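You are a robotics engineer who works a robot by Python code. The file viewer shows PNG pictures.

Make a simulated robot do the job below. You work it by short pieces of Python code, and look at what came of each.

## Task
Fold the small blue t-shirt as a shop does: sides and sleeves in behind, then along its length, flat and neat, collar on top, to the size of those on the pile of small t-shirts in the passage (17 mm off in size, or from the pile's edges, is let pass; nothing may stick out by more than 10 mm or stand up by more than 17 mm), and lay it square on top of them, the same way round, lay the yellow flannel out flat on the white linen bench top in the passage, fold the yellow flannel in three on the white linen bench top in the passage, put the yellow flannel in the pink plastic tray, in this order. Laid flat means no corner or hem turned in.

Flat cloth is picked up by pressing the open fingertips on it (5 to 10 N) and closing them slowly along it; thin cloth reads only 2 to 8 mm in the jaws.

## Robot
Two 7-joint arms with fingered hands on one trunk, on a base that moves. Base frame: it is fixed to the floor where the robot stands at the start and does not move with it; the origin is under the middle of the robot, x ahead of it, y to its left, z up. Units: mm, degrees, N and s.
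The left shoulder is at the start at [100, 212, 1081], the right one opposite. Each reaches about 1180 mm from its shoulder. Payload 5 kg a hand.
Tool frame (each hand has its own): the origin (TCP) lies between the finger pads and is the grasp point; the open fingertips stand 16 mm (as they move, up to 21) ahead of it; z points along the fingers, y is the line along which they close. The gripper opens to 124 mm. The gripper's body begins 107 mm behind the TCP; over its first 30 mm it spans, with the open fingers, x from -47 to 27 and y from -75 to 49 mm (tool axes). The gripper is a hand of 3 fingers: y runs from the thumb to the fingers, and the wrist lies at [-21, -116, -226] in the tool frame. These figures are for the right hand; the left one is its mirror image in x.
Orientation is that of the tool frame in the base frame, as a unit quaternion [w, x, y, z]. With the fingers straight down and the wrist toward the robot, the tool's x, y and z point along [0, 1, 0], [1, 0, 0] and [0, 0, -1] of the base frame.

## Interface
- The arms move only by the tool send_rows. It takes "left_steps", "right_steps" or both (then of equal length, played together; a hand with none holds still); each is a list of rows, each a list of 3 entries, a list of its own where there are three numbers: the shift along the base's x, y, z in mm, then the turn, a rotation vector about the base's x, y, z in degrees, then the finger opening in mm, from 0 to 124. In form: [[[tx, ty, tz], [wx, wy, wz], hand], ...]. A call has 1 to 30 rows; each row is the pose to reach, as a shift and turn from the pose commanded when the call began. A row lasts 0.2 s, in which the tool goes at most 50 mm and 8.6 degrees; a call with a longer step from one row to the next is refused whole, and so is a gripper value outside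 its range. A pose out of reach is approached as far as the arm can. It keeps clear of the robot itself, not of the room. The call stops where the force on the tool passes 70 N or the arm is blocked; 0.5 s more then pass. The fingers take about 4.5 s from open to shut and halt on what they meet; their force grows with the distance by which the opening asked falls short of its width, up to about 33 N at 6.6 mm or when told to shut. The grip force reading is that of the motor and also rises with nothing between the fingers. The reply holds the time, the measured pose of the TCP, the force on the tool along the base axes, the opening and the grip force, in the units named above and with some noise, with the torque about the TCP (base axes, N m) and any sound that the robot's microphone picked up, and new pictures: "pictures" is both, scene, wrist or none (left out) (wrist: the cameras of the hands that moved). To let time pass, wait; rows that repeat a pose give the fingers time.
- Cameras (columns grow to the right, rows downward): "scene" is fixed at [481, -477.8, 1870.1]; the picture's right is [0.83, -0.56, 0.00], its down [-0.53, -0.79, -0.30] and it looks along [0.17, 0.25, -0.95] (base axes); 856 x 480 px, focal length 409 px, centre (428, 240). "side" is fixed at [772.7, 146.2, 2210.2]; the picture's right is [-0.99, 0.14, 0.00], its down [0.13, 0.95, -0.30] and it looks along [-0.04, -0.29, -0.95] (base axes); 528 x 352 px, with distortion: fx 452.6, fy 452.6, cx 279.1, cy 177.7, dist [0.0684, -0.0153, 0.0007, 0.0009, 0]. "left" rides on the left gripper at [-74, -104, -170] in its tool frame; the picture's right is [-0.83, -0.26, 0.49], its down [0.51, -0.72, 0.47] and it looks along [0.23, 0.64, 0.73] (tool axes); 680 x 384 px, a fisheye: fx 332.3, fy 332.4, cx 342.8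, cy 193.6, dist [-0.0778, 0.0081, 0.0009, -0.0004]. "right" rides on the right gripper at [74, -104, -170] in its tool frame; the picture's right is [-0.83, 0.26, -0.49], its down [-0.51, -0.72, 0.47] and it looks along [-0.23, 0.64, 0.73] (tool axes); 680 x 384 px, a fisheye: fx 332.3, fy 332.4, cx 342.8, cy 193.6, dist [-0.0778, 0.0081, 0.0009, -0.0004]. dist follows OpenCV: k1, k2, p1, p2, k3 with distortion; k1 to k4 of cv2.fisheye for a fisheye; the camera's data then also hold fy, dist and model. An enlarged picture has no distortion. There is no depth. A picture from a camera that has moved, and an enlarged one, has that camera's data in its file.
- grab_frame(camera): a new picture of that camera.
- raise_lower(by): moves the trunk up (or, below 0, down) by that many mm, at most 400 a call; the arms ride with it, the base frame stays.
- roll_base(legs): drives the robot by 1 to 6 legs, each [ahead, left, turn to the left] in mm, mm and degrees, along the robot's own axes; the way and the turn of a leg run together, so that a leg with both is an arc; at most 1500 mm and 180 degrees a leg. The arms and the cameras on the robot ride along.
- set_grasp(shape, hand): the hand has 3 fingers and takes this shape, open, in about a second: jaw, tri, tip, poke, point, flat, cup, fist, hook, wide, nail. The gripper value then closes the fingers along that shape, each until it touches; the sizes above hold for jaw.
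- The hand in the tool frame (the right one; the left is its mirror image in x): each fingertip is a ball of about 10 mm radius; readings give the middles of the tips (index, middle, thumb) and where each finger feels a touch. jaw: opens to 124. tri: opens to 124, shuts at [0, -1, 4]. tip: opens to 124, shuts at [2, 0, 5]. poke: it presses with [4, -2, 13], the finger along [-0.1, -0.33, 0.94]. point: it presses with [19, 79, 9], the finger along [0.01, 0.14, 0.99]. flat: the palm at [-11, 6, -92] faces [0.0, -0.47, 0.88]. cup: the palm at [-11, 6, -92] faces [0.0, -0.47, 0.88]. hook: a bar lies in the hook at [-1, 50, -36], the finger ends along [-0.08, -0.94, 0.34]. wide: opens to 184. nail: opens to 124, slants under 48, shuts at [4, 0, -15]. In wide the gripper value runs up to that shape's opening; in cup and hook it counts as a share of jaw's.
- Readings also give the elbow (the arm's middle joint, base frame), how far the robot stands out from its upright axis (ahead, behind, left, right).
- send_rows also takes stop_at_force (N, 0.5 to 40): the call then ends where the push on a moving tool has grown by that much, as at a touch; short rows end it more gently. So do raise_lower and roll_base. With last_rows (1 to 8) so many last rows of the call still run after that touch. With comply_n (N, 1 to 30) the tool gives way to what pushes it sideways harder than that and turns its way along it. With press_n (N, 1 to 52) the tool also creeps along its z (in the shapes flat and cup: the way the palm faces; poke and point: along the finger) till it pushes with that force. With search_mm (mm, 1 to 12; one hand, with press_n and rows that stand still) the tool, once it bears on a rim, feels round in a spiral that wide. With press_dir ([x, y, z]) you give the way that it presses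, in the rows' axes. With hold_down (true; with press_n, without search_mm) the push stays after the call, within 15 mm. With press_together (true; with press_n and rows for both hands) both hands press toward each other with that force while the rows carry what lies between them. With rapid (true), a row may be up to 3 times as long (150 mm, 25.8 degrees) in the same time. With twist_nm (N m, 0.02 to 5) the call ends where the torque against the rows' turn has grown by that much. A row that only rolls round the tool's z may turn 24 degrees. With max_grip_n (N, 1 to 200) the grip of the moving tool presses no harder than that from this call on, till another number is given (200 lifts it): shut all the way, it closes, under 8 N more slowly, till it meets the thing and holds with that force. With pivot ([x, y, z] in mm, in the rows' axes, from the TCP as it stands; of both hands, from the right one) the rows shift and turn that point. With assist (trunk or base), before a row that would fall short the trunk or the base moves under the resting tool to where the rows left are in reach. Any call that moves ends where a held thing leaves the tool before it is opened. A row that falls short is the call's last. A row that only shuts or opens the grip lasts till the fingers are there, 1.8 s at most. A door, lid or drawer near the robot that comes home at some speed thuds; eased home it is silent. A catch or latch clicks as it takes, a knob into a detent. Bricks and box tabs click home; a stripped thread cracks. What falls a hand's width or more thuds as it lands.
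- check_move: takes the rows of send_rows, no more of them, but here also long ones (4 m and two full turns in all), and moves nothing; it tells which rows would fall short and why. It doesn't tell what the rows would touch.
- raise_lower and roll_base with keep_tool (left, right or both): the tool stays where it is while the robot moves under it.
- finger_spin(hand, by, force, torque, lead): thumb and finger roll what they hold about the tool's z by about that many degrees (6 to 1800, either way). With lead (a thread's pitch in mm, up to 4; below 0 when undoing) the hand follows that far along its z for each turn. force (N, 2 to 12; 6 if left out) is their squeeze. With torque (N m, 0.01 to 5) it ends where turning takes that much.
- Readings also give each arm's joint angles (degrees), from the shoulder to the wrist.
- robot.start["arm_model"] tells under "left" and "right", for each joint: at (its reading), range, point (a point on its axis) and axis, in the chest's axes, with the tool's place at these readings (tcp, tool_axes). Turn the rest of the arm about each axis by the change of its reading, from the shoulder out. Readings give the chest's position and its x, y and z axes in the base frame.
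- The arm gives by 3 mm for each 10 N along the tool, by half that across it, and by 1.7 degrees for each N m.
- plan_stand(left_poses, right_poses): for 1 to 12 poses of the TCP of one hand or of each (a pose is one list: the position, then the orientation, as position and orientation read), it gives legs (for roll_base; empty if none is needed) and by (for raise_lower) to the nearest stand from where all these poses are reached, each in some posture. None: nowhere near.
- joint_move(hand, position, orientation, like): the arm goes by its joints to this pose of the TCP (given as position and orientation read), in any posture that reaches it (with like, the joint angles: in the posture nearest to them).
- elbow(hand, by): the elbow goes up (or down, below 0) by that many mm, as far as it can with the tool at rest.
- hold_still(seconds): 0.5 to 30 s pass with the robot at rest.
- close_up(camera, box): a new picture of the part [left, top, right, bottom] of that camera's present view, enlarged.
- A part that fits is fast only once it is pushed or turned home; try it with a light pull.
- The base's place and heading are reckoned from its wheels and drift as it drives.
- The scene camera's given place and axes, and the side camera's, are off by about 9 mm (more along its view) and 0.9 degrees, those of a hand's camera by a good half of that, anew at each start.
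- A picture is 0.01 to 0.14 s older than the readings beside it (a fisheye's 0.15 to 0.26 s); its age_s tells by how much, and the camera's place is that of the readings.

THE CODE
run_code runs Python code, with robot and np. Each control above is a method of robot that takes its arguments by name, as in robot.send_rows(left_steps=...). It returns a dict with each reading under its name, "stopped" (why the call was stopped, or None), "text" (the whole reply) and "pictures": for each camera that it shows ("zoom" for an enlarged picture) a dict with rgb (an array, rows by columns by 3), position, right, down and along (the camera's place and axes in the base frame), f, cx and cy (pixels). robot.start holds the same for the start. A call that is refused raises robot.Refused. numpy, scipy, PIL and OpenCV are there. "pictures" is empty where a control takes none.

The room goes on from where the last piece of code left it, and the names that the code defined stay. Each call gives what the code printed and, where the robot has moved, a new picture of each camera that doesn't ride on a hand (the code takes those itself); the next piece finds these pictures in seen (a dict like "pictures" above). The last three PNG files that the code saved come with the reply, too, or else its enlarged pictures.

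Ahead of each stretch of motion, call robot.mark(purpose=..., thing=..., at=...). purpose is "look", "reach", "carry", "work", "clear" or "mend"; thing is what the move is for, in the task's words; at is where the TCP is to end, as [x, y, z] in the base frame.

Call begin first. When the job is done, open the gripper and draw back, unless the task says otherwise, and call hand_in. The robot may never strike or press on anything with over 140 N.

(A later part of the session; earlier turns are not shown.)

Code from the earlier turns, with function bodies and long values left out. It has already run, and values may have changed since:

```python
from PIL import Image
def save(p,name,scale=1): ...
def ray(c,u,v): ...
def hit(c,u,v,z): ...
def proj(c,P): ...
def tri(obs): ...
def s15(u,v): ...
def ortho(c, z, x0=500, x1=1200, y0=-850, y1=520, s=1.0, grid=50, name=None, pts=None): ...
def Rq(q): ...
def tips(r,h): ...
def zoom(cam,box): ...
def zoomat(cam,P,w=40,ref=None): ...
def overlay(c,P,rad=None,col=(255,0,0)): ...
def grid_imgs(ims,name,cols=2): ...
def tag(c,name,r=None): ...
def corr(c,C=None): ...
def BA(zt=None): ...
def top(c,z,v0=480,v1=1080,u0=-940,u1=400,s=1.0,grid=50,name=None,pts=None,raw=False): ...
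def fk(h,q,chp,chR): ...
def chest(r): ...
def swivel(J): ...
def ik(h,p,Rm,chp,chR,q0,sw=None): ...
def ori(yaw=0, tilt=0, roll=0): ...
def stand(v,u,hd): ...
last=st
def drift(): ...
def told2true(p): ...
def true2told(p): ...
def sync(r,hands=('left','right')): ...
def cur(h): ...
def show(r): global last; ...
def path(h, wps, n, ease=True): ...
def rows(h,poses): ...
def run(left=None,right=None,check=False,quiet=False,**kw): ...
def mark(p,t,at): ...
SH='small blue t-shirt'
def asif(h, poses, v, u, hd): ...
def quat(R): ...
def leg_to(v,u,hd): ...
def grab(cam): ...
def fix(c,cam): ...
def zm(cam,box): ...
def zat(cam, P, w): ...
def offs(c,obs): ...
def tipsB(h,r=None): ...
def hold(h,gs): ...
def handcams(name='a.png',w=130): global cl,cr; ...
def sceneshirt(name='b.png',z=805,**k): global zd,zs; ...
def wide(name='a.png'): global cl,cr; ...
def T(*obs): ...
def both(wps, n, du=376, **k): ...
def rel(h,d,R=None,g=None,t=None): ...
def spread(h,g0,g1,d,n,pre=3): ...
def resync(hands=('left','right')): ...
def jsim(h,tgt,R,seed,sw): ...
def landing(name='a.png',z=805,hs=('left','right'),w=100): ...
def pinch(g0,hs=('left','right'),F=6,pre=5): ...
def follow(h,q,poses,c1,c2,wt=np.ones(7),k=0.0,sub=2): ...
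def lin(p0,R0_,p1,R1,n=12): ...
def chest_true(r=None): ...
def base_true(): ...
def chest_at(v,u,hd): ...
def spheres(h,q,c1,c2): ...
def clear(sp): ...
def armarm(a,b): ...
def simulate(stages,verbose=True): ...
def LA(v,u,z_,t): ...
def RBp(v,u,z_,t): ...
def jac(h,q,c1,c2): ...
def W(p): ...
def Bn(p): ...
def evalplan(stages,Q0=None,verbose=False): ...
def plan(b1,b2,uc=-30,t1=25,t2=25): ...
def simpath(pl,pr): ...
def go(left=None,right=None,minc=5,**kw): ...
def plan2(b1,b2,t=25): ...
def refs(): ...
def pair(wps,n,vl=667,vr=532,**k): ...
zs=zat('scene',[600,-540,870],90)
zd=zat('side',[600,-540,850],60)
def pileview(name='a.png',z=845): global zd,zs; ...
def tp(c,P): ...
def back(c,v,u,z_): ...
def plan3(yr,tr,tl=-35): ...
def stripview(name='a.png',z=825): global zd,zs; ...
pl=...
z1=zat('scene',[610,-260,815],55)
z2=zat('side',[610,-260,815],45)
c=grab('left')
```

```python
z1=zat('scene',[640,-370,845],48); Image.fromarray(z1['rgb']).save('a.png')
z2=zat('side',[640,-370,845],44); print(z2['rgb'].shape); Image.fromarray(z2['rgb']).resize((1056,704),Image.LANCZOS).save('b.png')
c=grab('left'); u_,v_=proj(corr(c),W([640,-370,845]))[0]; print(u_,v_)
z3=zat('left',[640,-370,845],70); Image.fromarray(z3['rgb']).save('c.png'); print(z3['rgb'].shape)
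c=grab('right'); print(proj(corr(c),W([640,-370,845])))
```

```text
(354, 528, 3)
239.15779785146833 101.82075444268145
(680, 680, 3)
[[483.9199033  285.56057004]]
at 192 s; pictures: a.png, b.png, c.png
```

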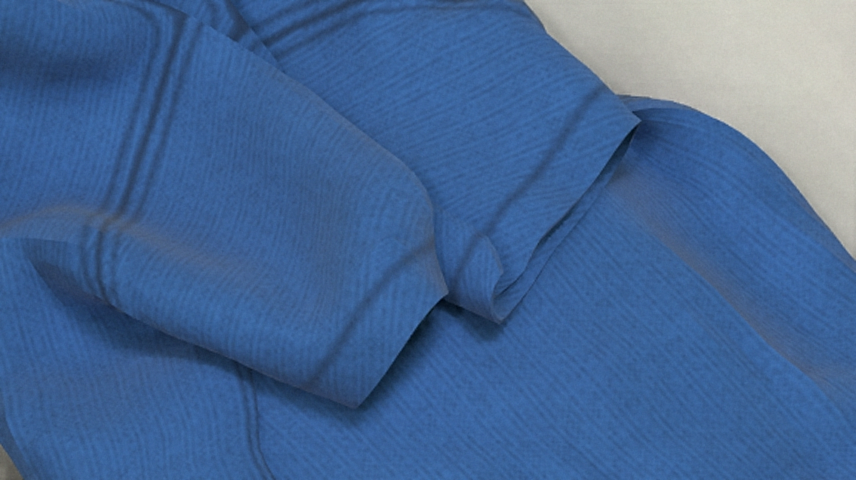

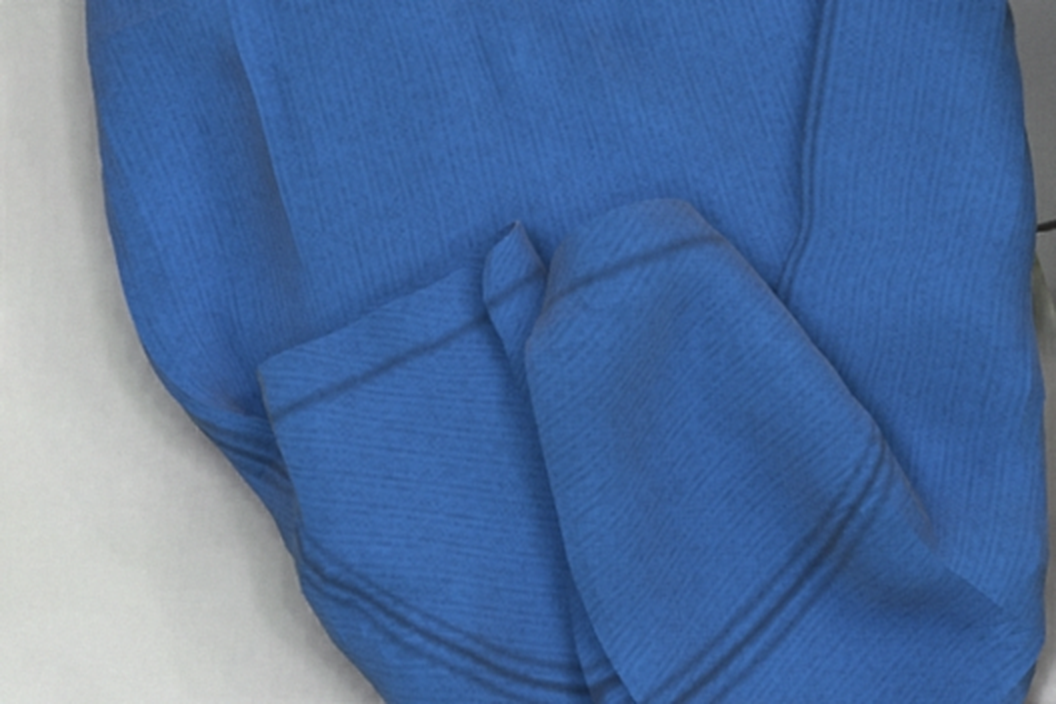

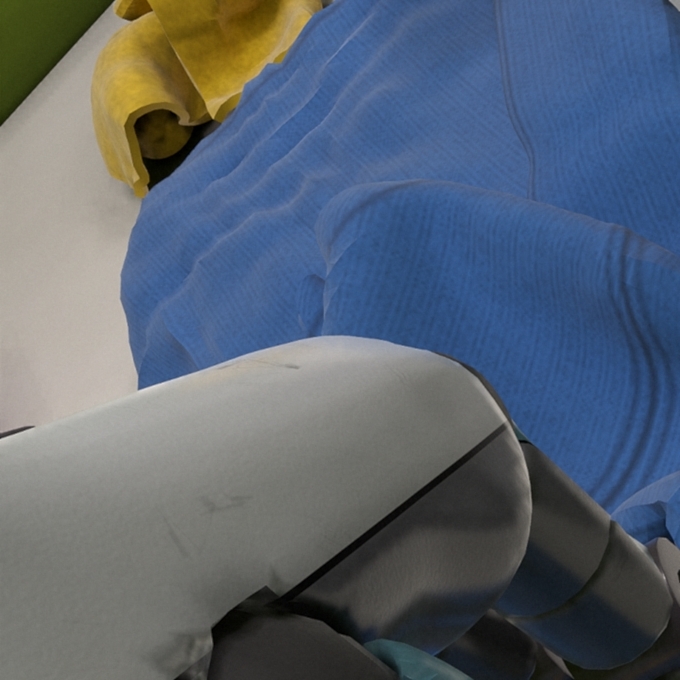

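```python
S=lambda x,y:(z2,x/2,y*354/704)
for nm,a,b in [('far underarm cuff',(640,121),(258,368)),('curl tip',(500,323),(517,222)),('near cuff A',(358,407),(690,200)),('near cuff B',(447,291),(570,235)),('near hemline',(308,388),(725,238)),('near armhole',(100,300),(885,455)),('near sh tip',(175,15),(645,700)),('seam kink',(262,455),(806,240)),('far hemline',(603,90),(270,418)),('far hemline2',(495,245),(490,310)),('near hemline2',(430,238),(548,295))]:
    print(nm,T((z1,*a),S(*b)))
z4=zat('right',[620,-370,845],110); Image.fromarray(z4['rgb']).save('a.png'); print(z4['rgb'].shape)
c=grab('right');Image.fromarray(c['rgb']).resize((1360,768),Image.LANCZOS).save('b.png')
```

```text
far underarm cuff (array([ 710.8, -384.5,  845.9]), [0.1, 0.1])
curl tip (array([ 635.7, -403.2,  856.6]), [0.8, 0.8])
near cuff A (array([ 589.4, -395.6,  859.2]), [0.3, 0.3])
near cuff B (array([ 626. , -389.1,  877.9]), [1.0, 1.0])
near hemline (array([ 582.8, -382.6,  859.2]), [1.0, 1.0])
near armhole (array([ 557. , -319.7,  839.6]), [0.1, 0.1])
near sh tip (array([ 633.7, -270. ,  839.4]), [3.4, 3.4])
seam kink (array([ 561.2, -384.2,  839. ]), [1.5, 1.5])
far hemline (array([ 710.6, -370.5,  843.4]), [1.0, 1.0])
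far hemline2 (array([ 649.9, -383.7,  852. ]), [2.3, 2.3])
near hemline2 (array([ 634.5, -374.9,  874.7]), [0.4, 0.4])
(680, 680, 3)
at 192 s; pictures: a.png, b.png
```

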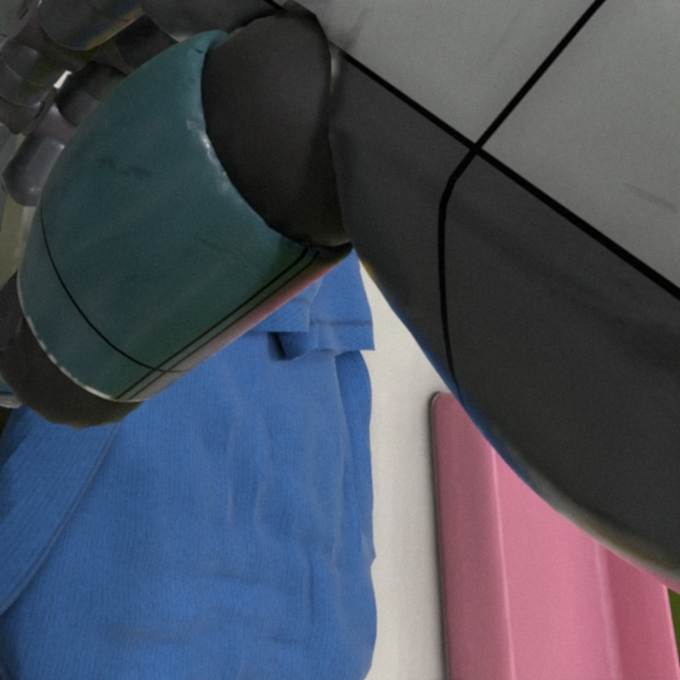

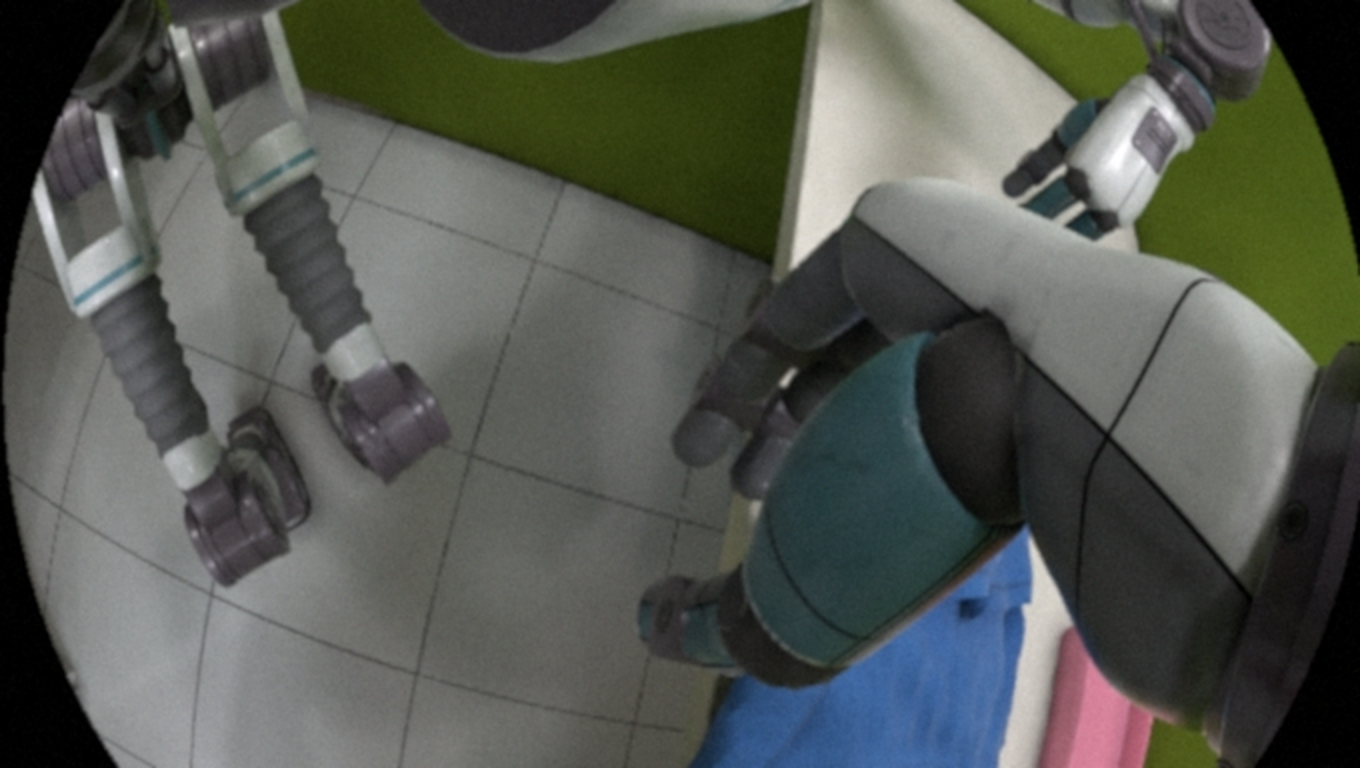

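```python
R_=lambda v,u,z_,y,t=0:([v,u,z_],ori(y,t))
for yr in (75,60):
  print('=== yaw',yr)
  stg=[dict(name='R pre',right=R_(606,-385,905,yr,8)),dict(name='R grasp',right=R_(610,-374,860,yr,8)),
     dict(name='R up, L pre',right=R_(500,-290,935,yr+10,0),left=R_(655,-360,905,-90,0)),dict(name='L grasp',left=R_(655,-385,862,-90,0)),
     dict(name='L up',left=R_(710,-300,940,-90,0)),dict(name='spread',left=R_(815,-233,867,-90,0),right=R_(385,-233,867,yr+15,0)),
     dict(name='R mid',right=R_(510,-233,945,yr+5,0)),dict(name='R in',right=R_(646,-233,835,yr-10,0)),
     dict(name='R away',right=R_(560,-420,940,45,0),left=R_(690,-233,945,-80,0)),dict(name='L in',left=R_(554,-233,840,-70,0))]
  evalplan(stg,verbose=True)
```

```text
=== yaw 75
R pre arm-arm (188, 'knuck/knuck')
     l [-19  54  78 132 111 -98 -50] err 0 (44, 'elbow/Lwall') elb [386 251 931]
     r [127  14 -86 111 107 -51 -23] err 0 (60, 'elbow/Rwall') elb [ 321 -884 1083]
R grasp arm-arm (175, 'knuck/knuck')
     l [-19  54  78 132 111 -98 -50] err 0 (44, 'elbow/Lwall') elb [386 251 931]
     r [124  13 -89 111 104 -49 -23] err 0 (55, 'elbow/Rwall') elb [ 329 -876 1060]
R up, L pre arm-arm (25, 'cam/knuck')
     l [-17  83  64 138 100 -63  -9] err 0 (48, 'elbow/Lwall') elb [ 581  181 1053]
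     r [135   5 -85 121 106 -54 -11] err 0 (42, 'elbow/Rwall') elb [ 370 -827 1152]
L grasp arm-arm (10, 'cam/knuck')
     l [-21  87  59 137  94 -56  -7] err 0 (79, 'knuck/pile') elb [ 599  167 1067]
     r [135   5 -85 121 106 -54 -11] err 0 (45, 'elbow/Rwall') elb [ 370 -827 1152]
L up arm-arm (21, 'cam/knuck')
     l [-14  78  68 130 108 -73 -20] err 0 (92, 'knuck/pile') elb [ 555  199 1029]
     r [135   5 -85 121 106 -54 -11] err 0 (45, 'elbow/Rwall') elb [ 370 -827 1152]
spread arm-arm (73, 'upper/knuck')
     l [-17  77  62 114 109 -71 -40] err 0 (89, 'elbow/Lwall') elb [ 542  206 1019]
     r [135  -1 -92 133  91 -46   6] err 0 (46, 'elbow/Rwall') elb [ 401 -788 1148]
R mid arm-arm (71, 'upper/knuck')
     l [-17  77  62 114 109 -71 -40] err 0 (89, 'elbow/Lwall') elb [ 542  206 1019]
     r [138  -2 -86 118 102 -51   0] err 0 (62, 'elbow/Rwall') elb [ 400 -780 1179]
R in arm-arm (92, 'knuck/knuck')
     l [-17  77  62 114 109 -71 -40] err 0 (89, 'elbow/Lwall') elb [ 542  206 1019]
     r [133  -7 -97 103  90 -44   7] err 0 (73, 'elbow/Rwall') elb [ 431 -744 1127]
R away arm-arm (81, 'knuck/knuck')
     l [-15  68  75 134 105 -80 -14] err 0 (67, 'elbow/Lwall') elb [488 228 978]
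     r [143  19 -94 125  89 -48  26] err 0 (49, 'elbow/Rwall') elb [ 272 -898 1213]
L in arm-arm (113, 'knuck/knuck')
     l [-62  57  92 143  97 -47 -12] err 97 (18, 'elbow/Lwall') elb [ 374  277 1116]
     r [143  19 -94 125  89 -48  26] err 0 (92, 'fore0/Rwall') elb [ 272 -898 1213]
=== yaw 60
R pre arm-arm (190, 'knuck/knuck')
     l [-19  54  78 132 111 -98 -50] err 0 (44, 'elbow/Lwall') elb [386 251 931]
     r [132  16 -91 117  93 -44   2] err 0 (72, 'elbow/Rwall') elb [ 308 -892 1121]
R grasp arm-arm (178, 'knuck/knuck')
     l [-19  54  78 132 111 -98 -50] err 0 (44, 'elbow/Lwall') elb [386 251 931]
     r [129  14 -94 117  88 -41   4] err 0 (62, 'elbow/Rwall') elb [ 319 -885 1098]
R up, L pre arm-arm (23, 'cam/knuck')
     l [-17  83  64 138 100 -63  -9] err 0 (48, 'elbow/Lwall') elb [ 581  181 1053]
     r [139   6 -88 125  95 -49  11] err 0 (49, 'elbow/Rwall') elb [ 359 -831 1184]
L grasp arm-arm (6, 'cam/knuck')
     l [-21  87  59 137  94 -56  -7] err 0 (79, 'knuck/pile') elb [ 599  167 1067]
     r [139   6 -88 125  95 -49  11] err 0 (51, 'elbow/Rwall') elb [ 359 -831 1184]
L up arm-arm (18, 'cam/knuck')
     l [-14  78  68 130 108 -73 -20] err 0 (92, 'knuck/pile') elb [ 555  199 1029]
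     r [139   6 -88 125  95 -49  11] err 0 (51, 'elbow/Rwall') elb [ 359 -831 1184]
spread arm-arm (76, 'upper/knuck')
     l [-17  77  62 114 109 -71 -40] err 0 (89, 'elbow/Lwall') elb [ 542  206 1019]
     r [137  -1 -93 137  76 -46  32] err 0 (51, 'elbow/Rwall') elb [ 398 -786 1169]
R mid arm-arm (75, 'upper/knuck')
     l [-17  77  62 114 109 -71 -40] err 0 (89, 'elbow/Lwall') elb [ 542  206 1019]
     r [142  -1 -87 122  90 -49  24] err 0 (65, 'elbow/Rwall') elb [ 392 -779 1208]
R in arm-arm (90, 'knuck/knuck')
     l [-17  77  62 114 109 -71 -40] err 0 (89, 'elbow/Lwall') elb [ 542  206 1019]
     r [135  -8 -99 107  76 -45  33] err 0 (76, 'elbow/Rwall') elb [ 430 -740 1147]
R away arm-arm (80, 'knuck/knuck')
     l [-15  68  75 134 105 -80 -14] err 0 (67, 'elbow/Lwall') elb [488 228 978]
     r [143  19 -93 125  89 -49  26] err 0 (51, 'elbow/Rwall') elb [ 273 -899 1208]
L in arm-arm (113, 'knuck/knuck')
     l [-62  57  92 143  97 -47 -12] err 97 (18, 'elbow/Lwall') elb [ 374  277 1116]
     r [143  19 -93 125  89 -49  26] err 0 (91, 'fore0/Rwall') elb [ 273 -899 1208]
at 192 s; pictures: none, as the robot has not moved
```

```python
yr=70
stg=[dict(name='R pre',right=R_(606,-385,905,yr,8)),dict(name='R grasp',right=R_(610,-374,860,yr,8)),
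     dict(name='R up, L pre',right=R_(480,-290,925,yr+10,0),left=R_(655,-360,905,-90,0)),dict(name='L grasp',left=R_(655,-385,862,-90,0)),
     dict(name='L up',left=R_(710,-300,940,-90,0)),dict(name='spread',left=R_(815,-233,867,-90,0),right=R_(385,-233,867,yr+15,0)),
     dict(name='R mid',right=R_(510,-233,945,yr+5,0)),dict(name='R in',right=R_(646,-233,835,yr-10,0)),
     dict(name='R away',right=R_(560,-420,940,45,0),left=R_(690,-233,945,-100,10))]
w,e,Q1=evalplan(stg)
for y,t in[(-90,20),(-100,20),(-110,20),(-110,28),(-120,20),(-100,30)]:
    print(y,t,evalplan([dict(name='L in',left=R_(554,-233,848,y,t))],Q0=Q1))
print(base_true(), last.get('chest_position'))
print([k for k in last])
```

```text
-90 20 ((8, 'L in left elbow/Lwall'), 29, {'left': array([-55.44897326,  48.3776534 ,  79.58306408, 143.        ,
       130.56345783, -43.07613818, -63.23132744]), 'right': array([142.78841369,  19.36248443, -92.97210722, 124.89346127,
        88.66408338, -48.99049222,  26.07028821])})
-100 20 ((11, 'L in left elbow/Lwall'), 8, {'left': array([-51.42157004,  51.79105449,  78.3940309 , 142.23934642,
       132.00021009, -50.87398889, -66.72785455]), 'right': array([142.78841369,  19.36248443, -92.97210722, 124.89346127,
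        88.66408338, -48.99049222,  26.07028821])})
-110 20 ((48, 'L in left barrel/bench'), 0, {'left': array([-15.12381123,  47.37942016,  61.38408897, 140.12979153,
       122.08093204, -77.16672643, -55.74266496]), 'right': array([142.78841369,  19.36248443, -92.97210722, 124.89346127,
        88.66408338, -48.99049222,  26.07028821])})
-110 28 ((21, 'L in left barrel/bench'), 0, {'left': array([-13.33743526,  43.60605112,  59.04687288, 137.45632794,
       127.1167087 , -77.24927635, -60.90468619]), 'right': array([142.78841369,  19.36248443, -92.97210722, 124.89346127,
        88.66408338, -48.99049222,  26.07028821])})
-120 20 ((57, 'L in left barrel/bench'), 0, {'left': array([-14.29784549,  52.43552864,  58.72150211, 137.23219004,
       126.35275969, -80.98035696, -62.21406965]), 'right': array([142.78841369,  19.36248443, -92.97210722, 124.89346127,
        88.66408338, -48.99049222,  26.07028821])})
-100 30 ((14, 'L in left barrel/bench'), 0, {'left': array([-13.7678699 ,  37.0562454 ,  61.10230108, 140.29315835,
       123.47477881, -72.92870209, -56.51672248]), 'right': array([142.78841369,  19.36248443, -92.97210722, 124.89346127,
        88.66408338, -48.99049222,  26.07028821])})
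(array([  67.91326725, -290.60328307,    0.        ]), np.float64(-32.6)) None
['stopped', 'text', 'clock', 'left_position', 'left_orientation', 'left_contact_force', 'left_moment', 'left_grip_width', 'left_grip_force', 'left_shape', 'left_fingertips', 'left_joint angles', 'left_elbow', 'right_position', 'right_orientation', 'right_contact_force', 'right_moment', 'right_grip_width', 'right_grip_force', 'right_shape', 'right_fingertips', 'right_joint angles', 'right_elbow', "left joints allow a turn about the tool's z of", 'trunk travel left (down, up)', 'robot x, y, heading', 'stands out', 'chest position', 'chest axes', 'pictures']
at 192 s; pictures: none, as the robot has not moved
```

```python
mark('mend',SH,[612,-372,861])
pr=path('right',[([560,-398,935],ori(76,0),46),([602,-392,892],ori(75,8),48),([608,-382,867],ori(75,8),48),([612,-372,861],ori(75,8),48)],12)
r=go(right=pr)
print(tipsB('right').round(0))
cr=zm('right',[210,110,470,370]); z1=zat('scene',[620,-370,855],60); z2=zat('side',[620,-370,855],50)
Image.fromarray(cr['rgb']).save('a.png');Image.fromarray(z1['rgb']).save('b.png');Image.fromarray(z2['rgb']).save('c.png')
```

```text
sim right [124  13 -89 110 104 -49 -23] err 0 (53, 'elbow/Rwall')
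sim arm-arm (173, 'knuck/knuck')
t 194.5 stopped None
  left [640.4 -94.6 880.2] F [-0.5  0.1  0.2] w 40.9 g 0.0 elb [386. 252. 932.] sw 65 [-19  54  78 132 111 -98 -50]
  right [ 611.8 -371.7  860.5] F [-0.8 -0.4 -0.2] w 46.2 g 0.1 elb [ 332. -873. 1064.] sw -88 [124  12 -89 110 104 -49 -22]
   {"right joints allow a turn about the tool's z of": [170.0, -160.0]}
[[ 613. -338.  860.]
 [ 636. -343.  859.]
 [ 603. -403.  852.]]
at 195 s; pictures: scene, side, a.png, b.png, c.png
```

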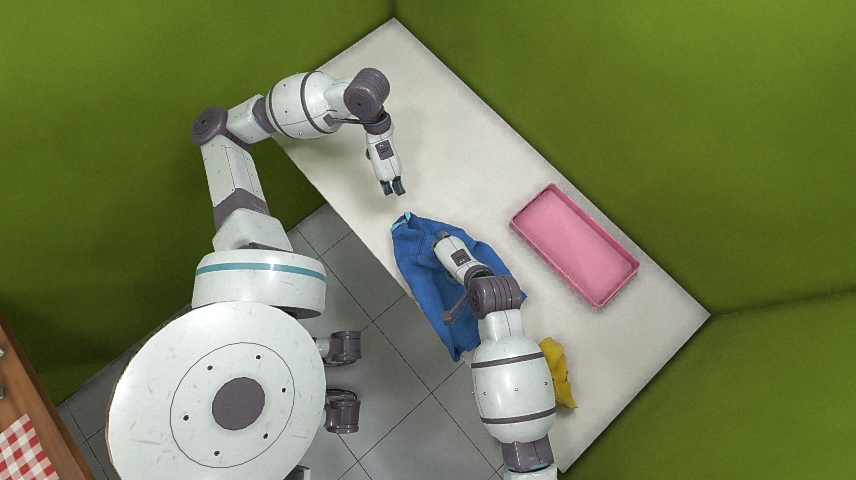

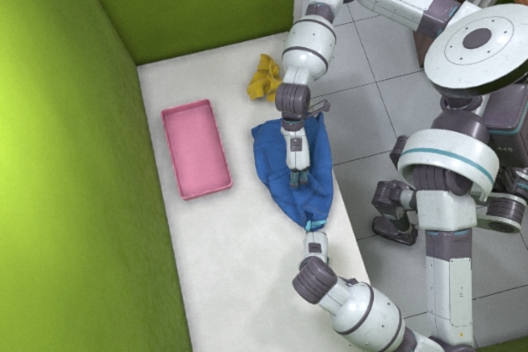

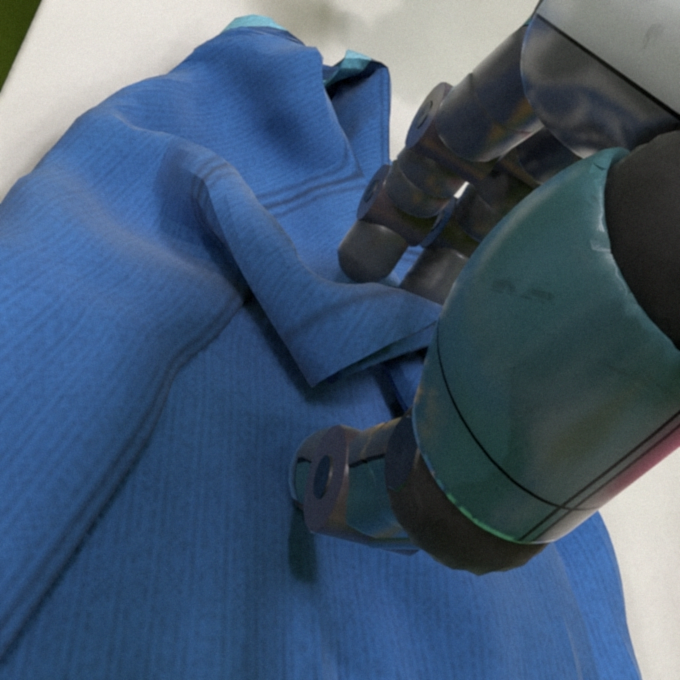

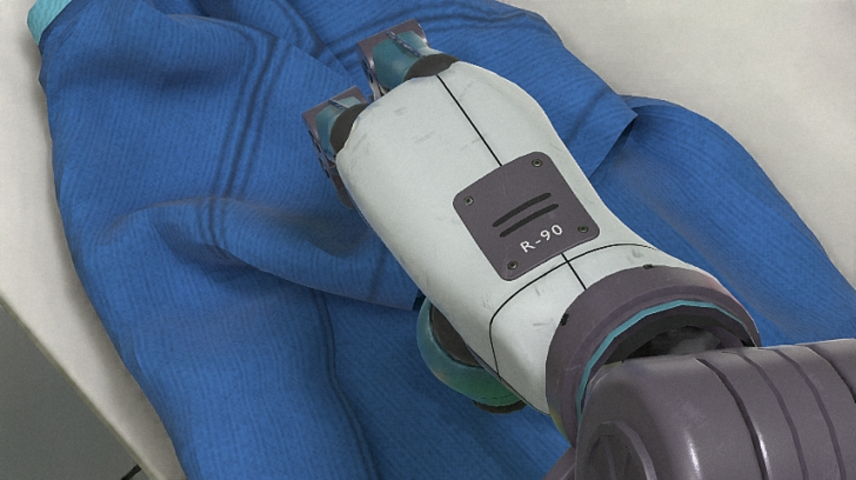

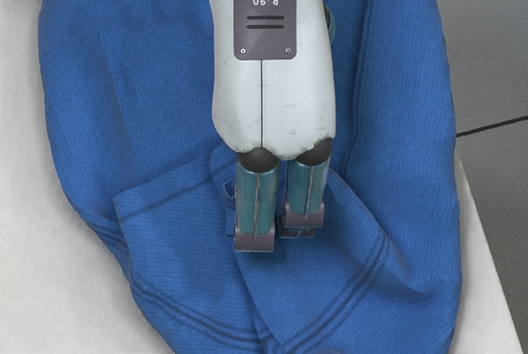

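```python
r=go(right=hold('right',[42,36,30,24,18,12,6,0,0]))
cr=zm('right',[210,110,470,370]); Image.fromarray(cr['rgb']).save('a.png'); print(tipsB('right').round(0))
```

```text
sim right [124  13 -89 110 104 -48 -23] err 0 (53, 'elbow/Rwall')
sim arm-arm (173, 'knuck/knuck')
t 197.2 stopped None
  left [640.3 -94.7 880.3] F [-0.5  0.3  0.3] w 40.9 g 0.0 elb [386. 252. 932.] sw 65 [-19  54  78 132 111 -98 -50]
  right [ 611.9 -371.8  860.6] F [-0.7 -0.  -0.4] w 5.1 g 32.6 elb [ 332. -873. 1064.] sw -88 [124  12 -89 110 104 -49 -22]
   {'left_mean force': [-0.54, 0.13, 0.36], 'right_mean force': [-0.61, -0.3, -0.24], "right joints allow a turn about the tool's z of": [170.0, -160.0]}
[[ 598. -359.  858.]
 [ 629. -366.  858.]
 [ 608. -375.  860.]]
at 197 s; pictures: scene, side, a.png
```

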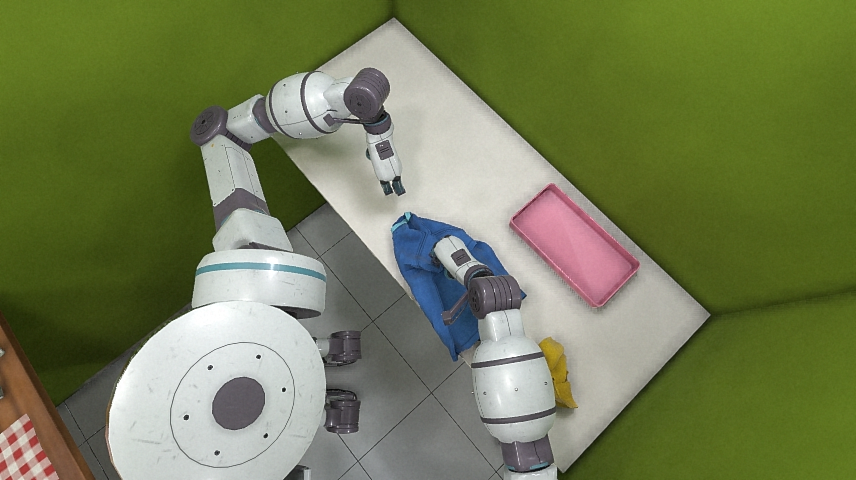

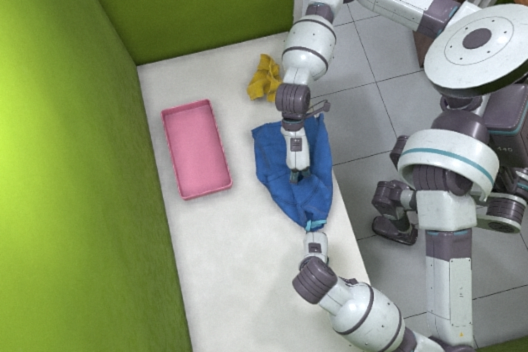

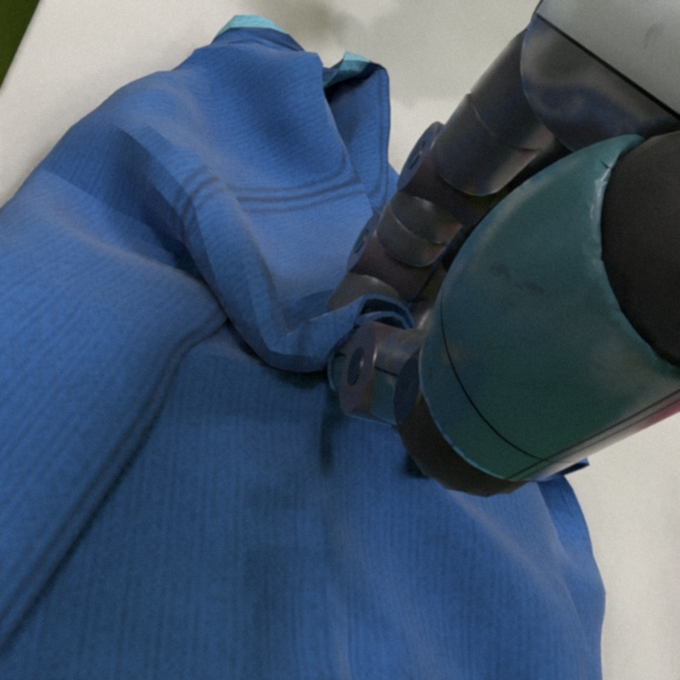

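```python
mark('mend',SH,[478,-280,925])
pr=path('right',[([590,-355,900],ori(76,5),0),([535,-315,930],ori(79,2),0),([478,-280,925],ori(82,0),0)],14)
pl=path('left',[([680,-130,900],ori(-100,8),42,0.45),([690,-230,925],ori(-95,4),46,0.75),([672,-335,912],ori(-92,0),48,1.0)],14)
r=go(left=pl,right=pr)
z1=zat('scene',[620,-330,845],85); z2=zat('side',[620,-330,855],70); cl=zm('left',[210,110,470,370])
Image.fromarray(cl['rgb']).save('a.png');Image.fromarray(z1['rgb']).save('b.png');Image.fromarray(z2['rgb']).save('c.png')
```

```text
sim left [-17  81  65 135 104 -66 -16] err 0 (44, 'elbow/Lwall')
sim right [136   5 -87 125 102 -51  -3] err 0 (45, 'elbow/Rwall')
sim arm-arm (73, 'cam/knuck')
t 200.7 stopped None
  left [ 672.  -334.8  911.5] F [-0.9  0.3  0.4] w 48.5 g 0.0 elb [ 565.  192. 1040.] sw 79 [-16  80  64 135 104 -66 -16]
  right [ 477.8 -280.6  924.5] F [-0.6 -0.2 -0.6] w 1.9 g 33.1 elb [ 371. -824. 1161.] sw -96 [136   5 -87 124 102 -51  -3]
   {"left joints allow a turn about the tool's z of": [180.0, -30.0], "right joints allow a turn about the tool's z of": [30.0, -90.0]}
at 201 s; pictures: scene, side, a.png, b.png, c.png
```

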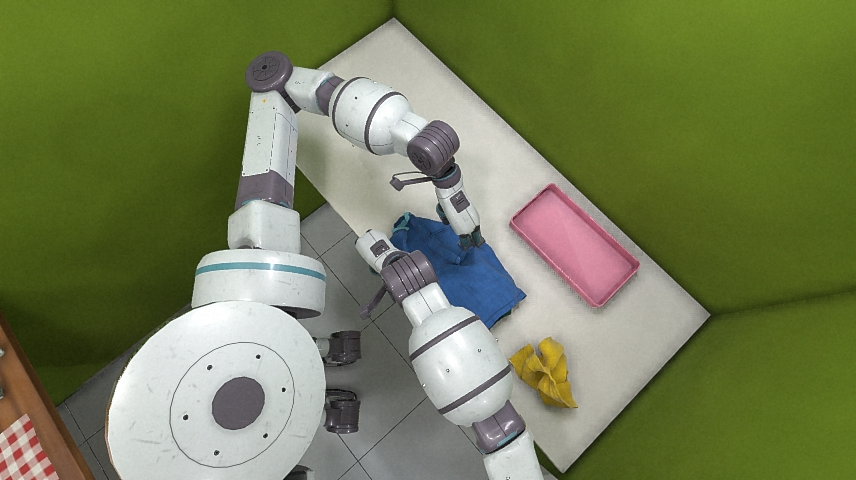

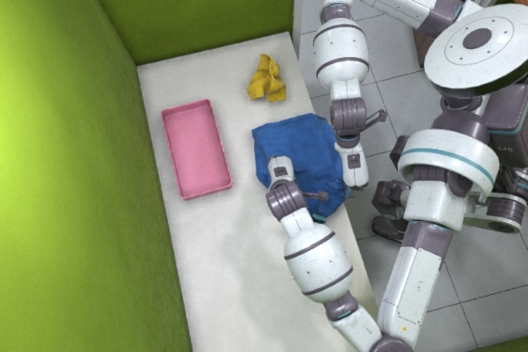

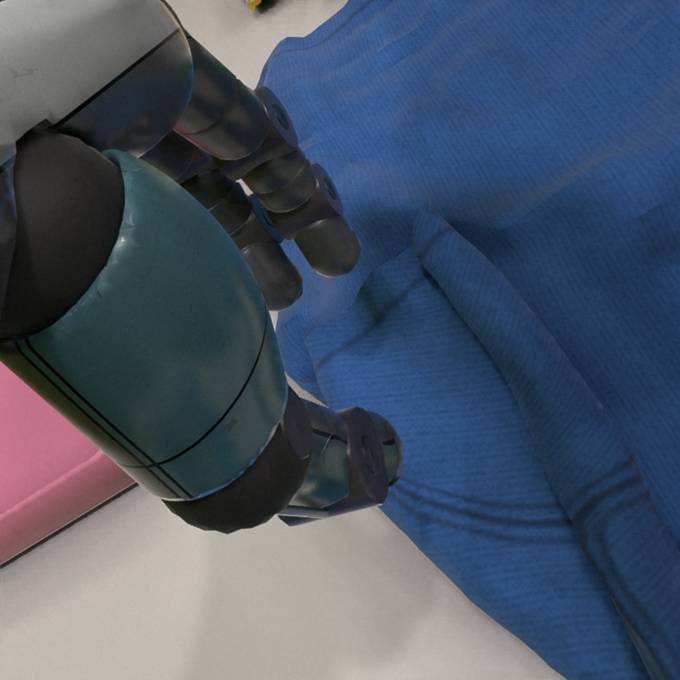

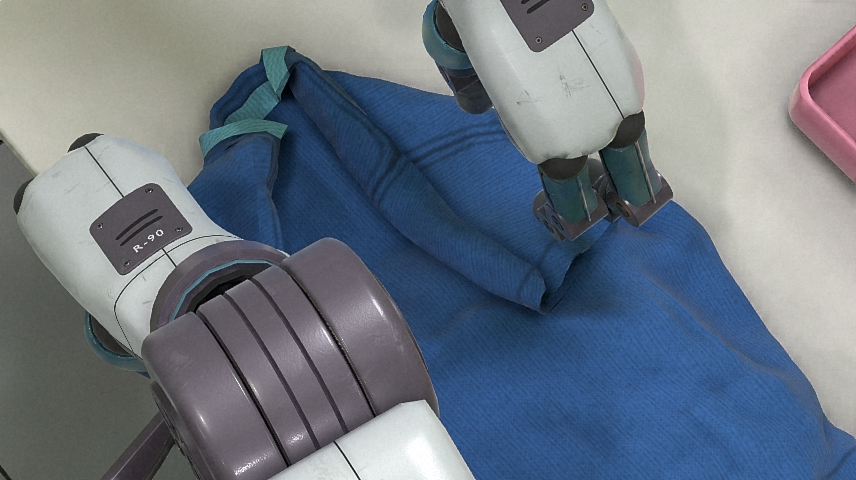

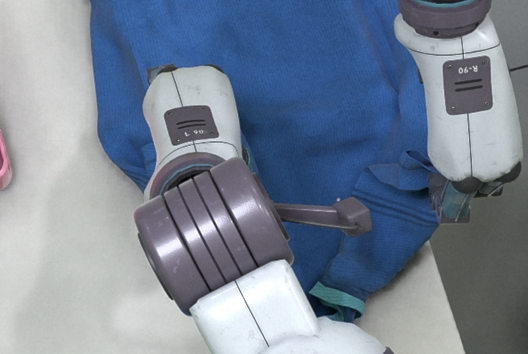

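```python
for nm,a,b in [('roll corner',(425,210),(547,313)),('hemline free edge',(420,258),(540,272)),('sh tip',(575,520),(400,153)),('hemline fold',(448,226),(516,302)),('armhole fold',(632,462),(372,198))]:
    print(nm,T((cl,*a),(z1,*b)))
grid_imgs([top(cl,850,v0=590,v1=750,u0=-460,u1=-260,s=3,grid=20),top(z1,850,v0=590,v1=750,u0=-460,u1=-260,s=3,grid=20)],'a.png')
cr=zm('right',[210,110,470,370]); Image.fromarray(cr['rgb']).save('b.png')
```

```text
roll corner (array([ 637.1, -400.6,  859.7]), [0.1, 0.1])
hemline free edge (array([ 648.2, -382.5,  858.8]), [0.9, 0.9])
sh tip (array([ 642.7, -281.7,  832.2]), [0.6, 0.6])
hemline fold (array([ 630.1, -386.4,  861.3]), [1.3, 1.3])
armhole fold (array([ 616.8, -290.3,  829.6]), [0.5, 0.5])
at 201 s; pictures: a.png, b.png
```

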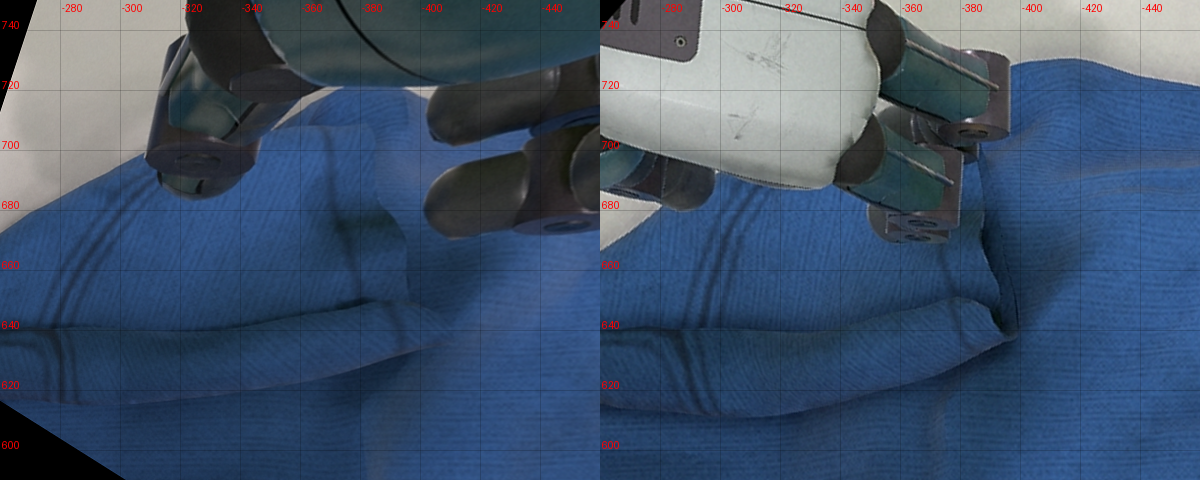

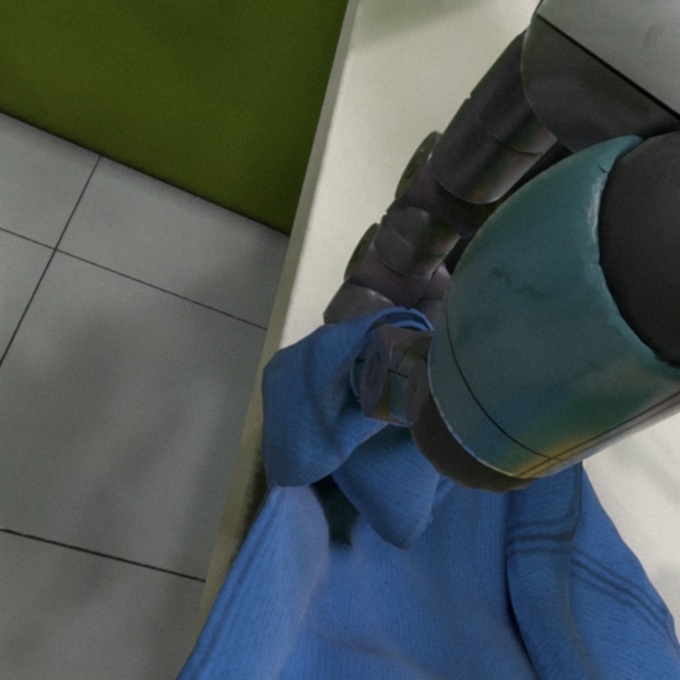

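```python
mark('mend',SH,[661,-378,863])
pl=path('left',[([664,-374,892],ori(-91,0),46),([661,-381,872],ori(-90,0),46),([661,-378,863],ori(-90,0),46)],7)
r=go(left=pl); print(tipsB('left').round(0))
cl=zm('left',[230,130,450,350]); Image.fromarray(cl['rgb']).save('a.png')
z1=zat('scene',[660,-390,850],45);Image.fromarray(z1['rgb']).save('b.png')
```

```text
sim left [-20  86  59 137  95 -57  -8] err 0 (80, 'knuck/pile')
sim arm-arm (38, 'cam/knuck')
t 202.7 stopped None
  left [ 660.8 -377.5  863.3] F [-0.5  0.3  0.5] w 47.3 g 0.1 elb [ 593.  172. 1062.] sw 87 [-19  86  58 137  95 -56  -8]
  right [ 478.  -280.2  924.7] F [-0.4 -0.2 -0.5] w 1.9 g 33.5 elb [ 371. -823. 1163.] sw -96 [136   5 -87 124 102 -51  -3]
   {"left joints allow a turn about the tool's z of": [190.0, -20.0]}
[[ 652. -411.  858.]
 [ 678. -411.  859.]
 [ 661. -343.  859.]]
at 203 s; pictures: scene, side, a.png, b.png
```

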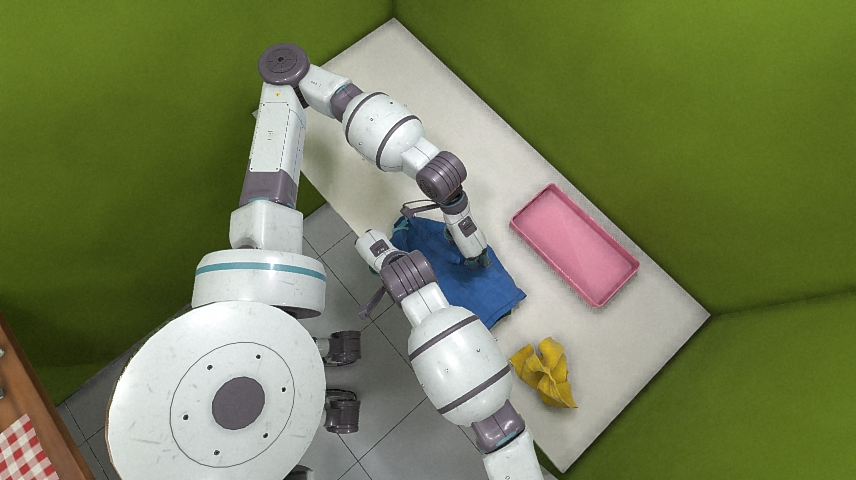

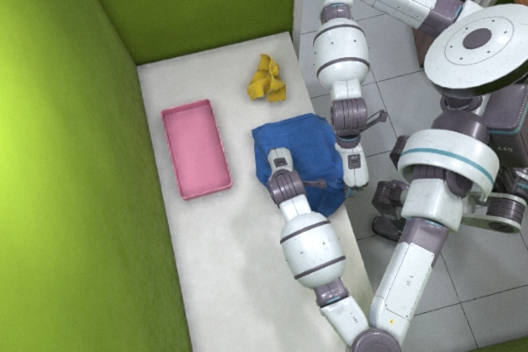

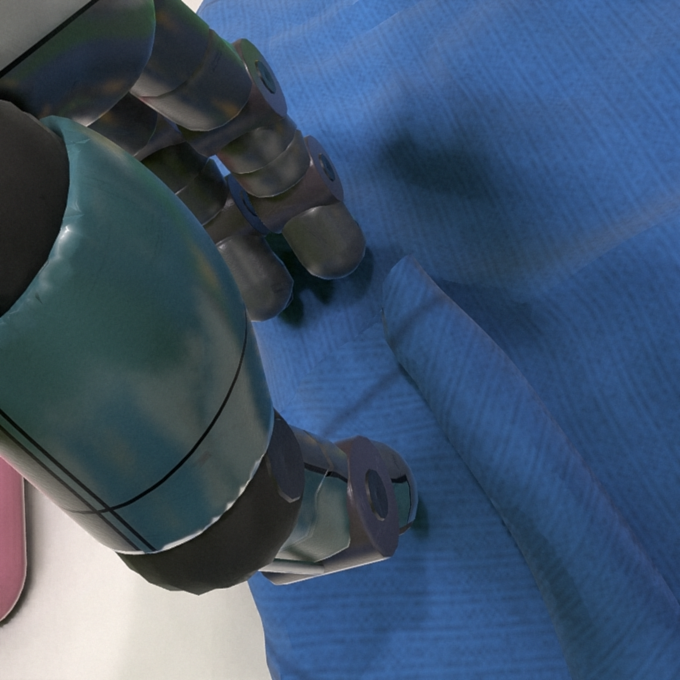

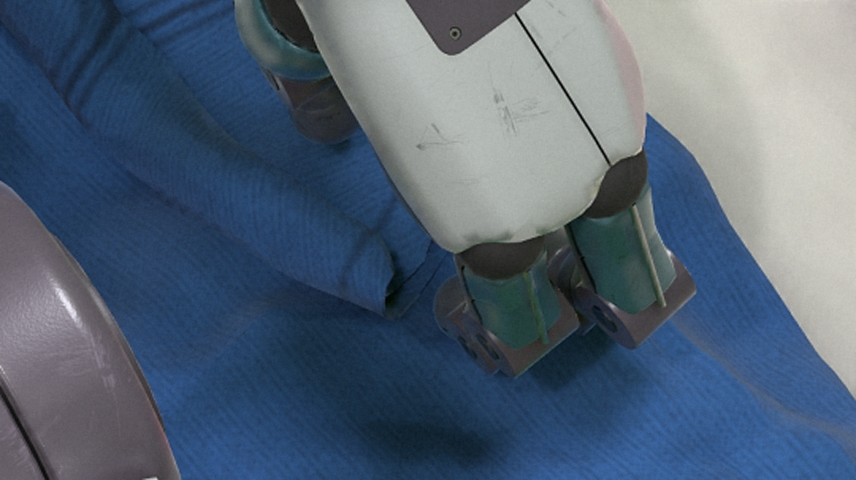

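```python
p,R,g=cur('left')
pl=[(p+np.array([0,du,dz]),R,gg) for du,dz,gg in [(0,-2,44),(0,-3,40),(-0.5,-3,35),(-1,-3,30),(-1.5,-3,24),(-2,-3,18),(-2,-3,12),(-2,-3,6),(-2,-3,0),(-2,-3,0)]]
r=go(left=pl); print(tipsB('left').round(0))
cl=zm('left',[230,130,450,350]); Image.fromarray(cl['rgb']).save('a.png')
z1=zat('scene',[660,-390,850],45);Image.fromarray(z1['rgb']).save('b.png')
```

```text
sim left [-19  86  58 137  95 -56  -8] err 0 (77, 'knuck/pile')
sim arm-arm (38, 'cam/knuck')
t 206.1 stopped None
  left [ 660.3 -379.9  859.9] F [0.  0.1 0.4] w 6.3 g 32.7 elb [ 594.  171. 1063.] sw 87 [-19  86  57 137  95 -56  -8]
  right [ 478.  -280.5  924.7] F [-0.3 -0.3 -0.5] w 1.9 g 32.8 elb [ 371. -823. 1163.] sw -96 [136   5 -87 124 102 -52  -3]
   {'left_mean force': [-0.04, 0.09, 0.48], 'right_mean force': [-0.37, -0.28, -0.61], "left joints allow a turn about the tool's z of": [190.0, -20.0]}
[[ 651. -391.  857.]
 [ 675. -387.  859.]
 [ 660. -381.  861.]]
at 207 s; pictures: scene, side, a.png, b.png
```

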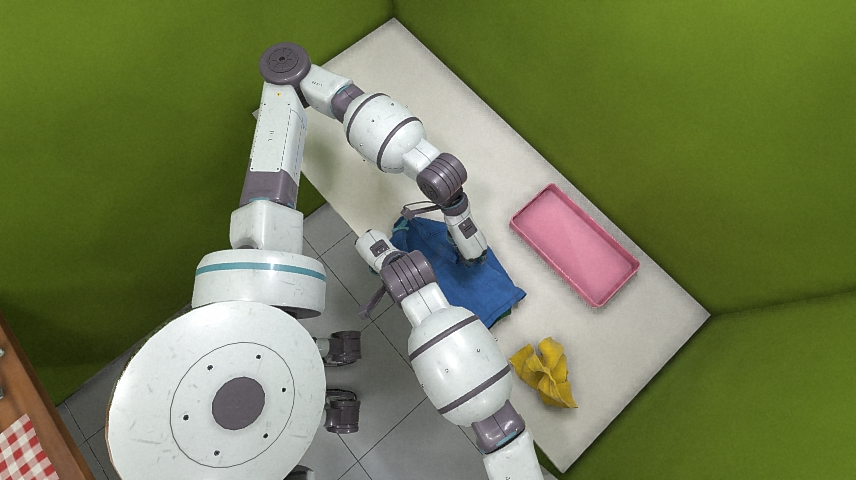

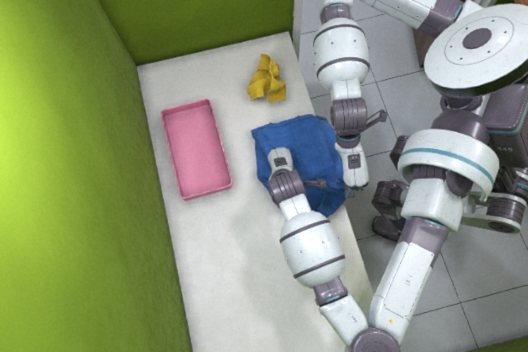

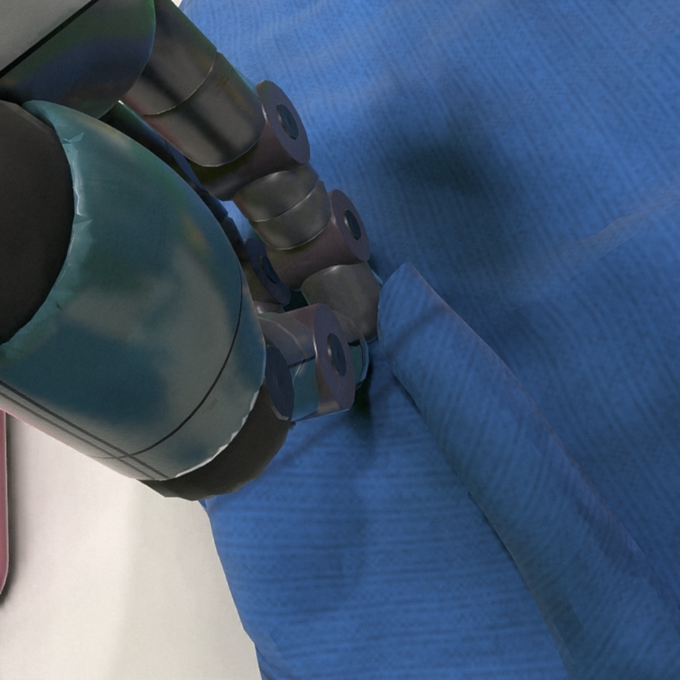

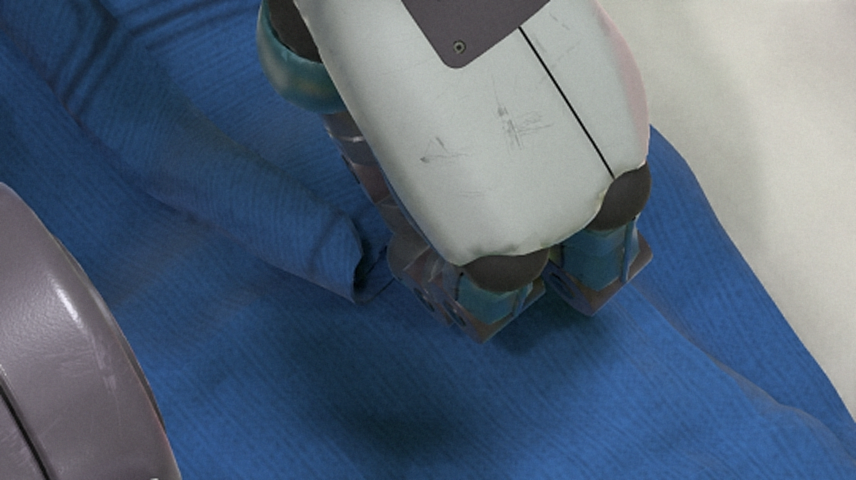

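```python
mark('mend',SH,[672,-362,888])
pl=path('left',[([664,-374,875],ori(-90,0),0),([672,-362,888],ori(-90,0),0)],4)
r=go(left=pl); print(tipsB('left').round(0))
cl=zm('left',[230,130,450,350]); Image.fromarray(cl['rgb']).save('a.png')
z1=zat('scene',[660,-370,860],50);Image.fromarray(z1['rgb']).save('b.png')
```

```text
sim left [-17  84  60 135  99 -61 -11] err 0 (84, 'knuck/pile')
sim arm-arm (40, 'cam/knuck')
t 207.6 stopped stopped in row 3 (left hand): the held thing left the tool; the commanded pose is now the measured one
  left [ 666.3 -371.8  879.5] F [-0.   0.5  0.5] w 0.0 g 0.0 elb [ 589.  175. 1059.] sw 85 [-17  85  59 136  98 -59 -10]
  right [ 477.9 -280.3  924.7] F [-0.5 -0.1 -0.5] w 1.9 g 33.4 elb [ 371. -823. 1163.] sw -96 [136   5 -87 124 102 -51  -3]
   {"left joints allow a turn about the tool's z of": [190.0, -30.0], 'stopped in row 3 (left hand)': 'the held thing left the tool; the commanded pose is now the measured one'}
clock: 207.6
left_position: [713.3, -286.2, 879.5]
left_orientation: [0.003, 0.998, 0.064, -0.001]
left_contact_force: [-0.1, 0.5, 0.5]
left_moment: [-0.05, -0.03, 0.02]
left_grip_width: 0.0
left_grip_force: 0.0
left_shape: jaw
left_fingertips: [[-11.1, 5.8, 3.7], [15.5, 5.7, 4.1], [1.8, 6.0, -1.4]]
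left_joint angles: [-17.3, 84.9, 59.0, 136.1, 97.5, -58.8, -9.5]
left_elbow: [568.1, 247.0, 1058.9]
right_position: [515.0, -219.0, 924.7]
right_orientation: [-0.001, 0.007, 1.0, -0.006]
right_contact_force: [-0.5, -0.2, -0.5]
right_moment: [0.07, -0.07, -0.06]
right_grip_width: 1.9
right_grip_forc
[[ 655. -378.  876.]
 [ 682. -378.  875.]
 [ 668. -378.  881.]]
at 208 s; pictures: scene, side, a.png, b.png
```

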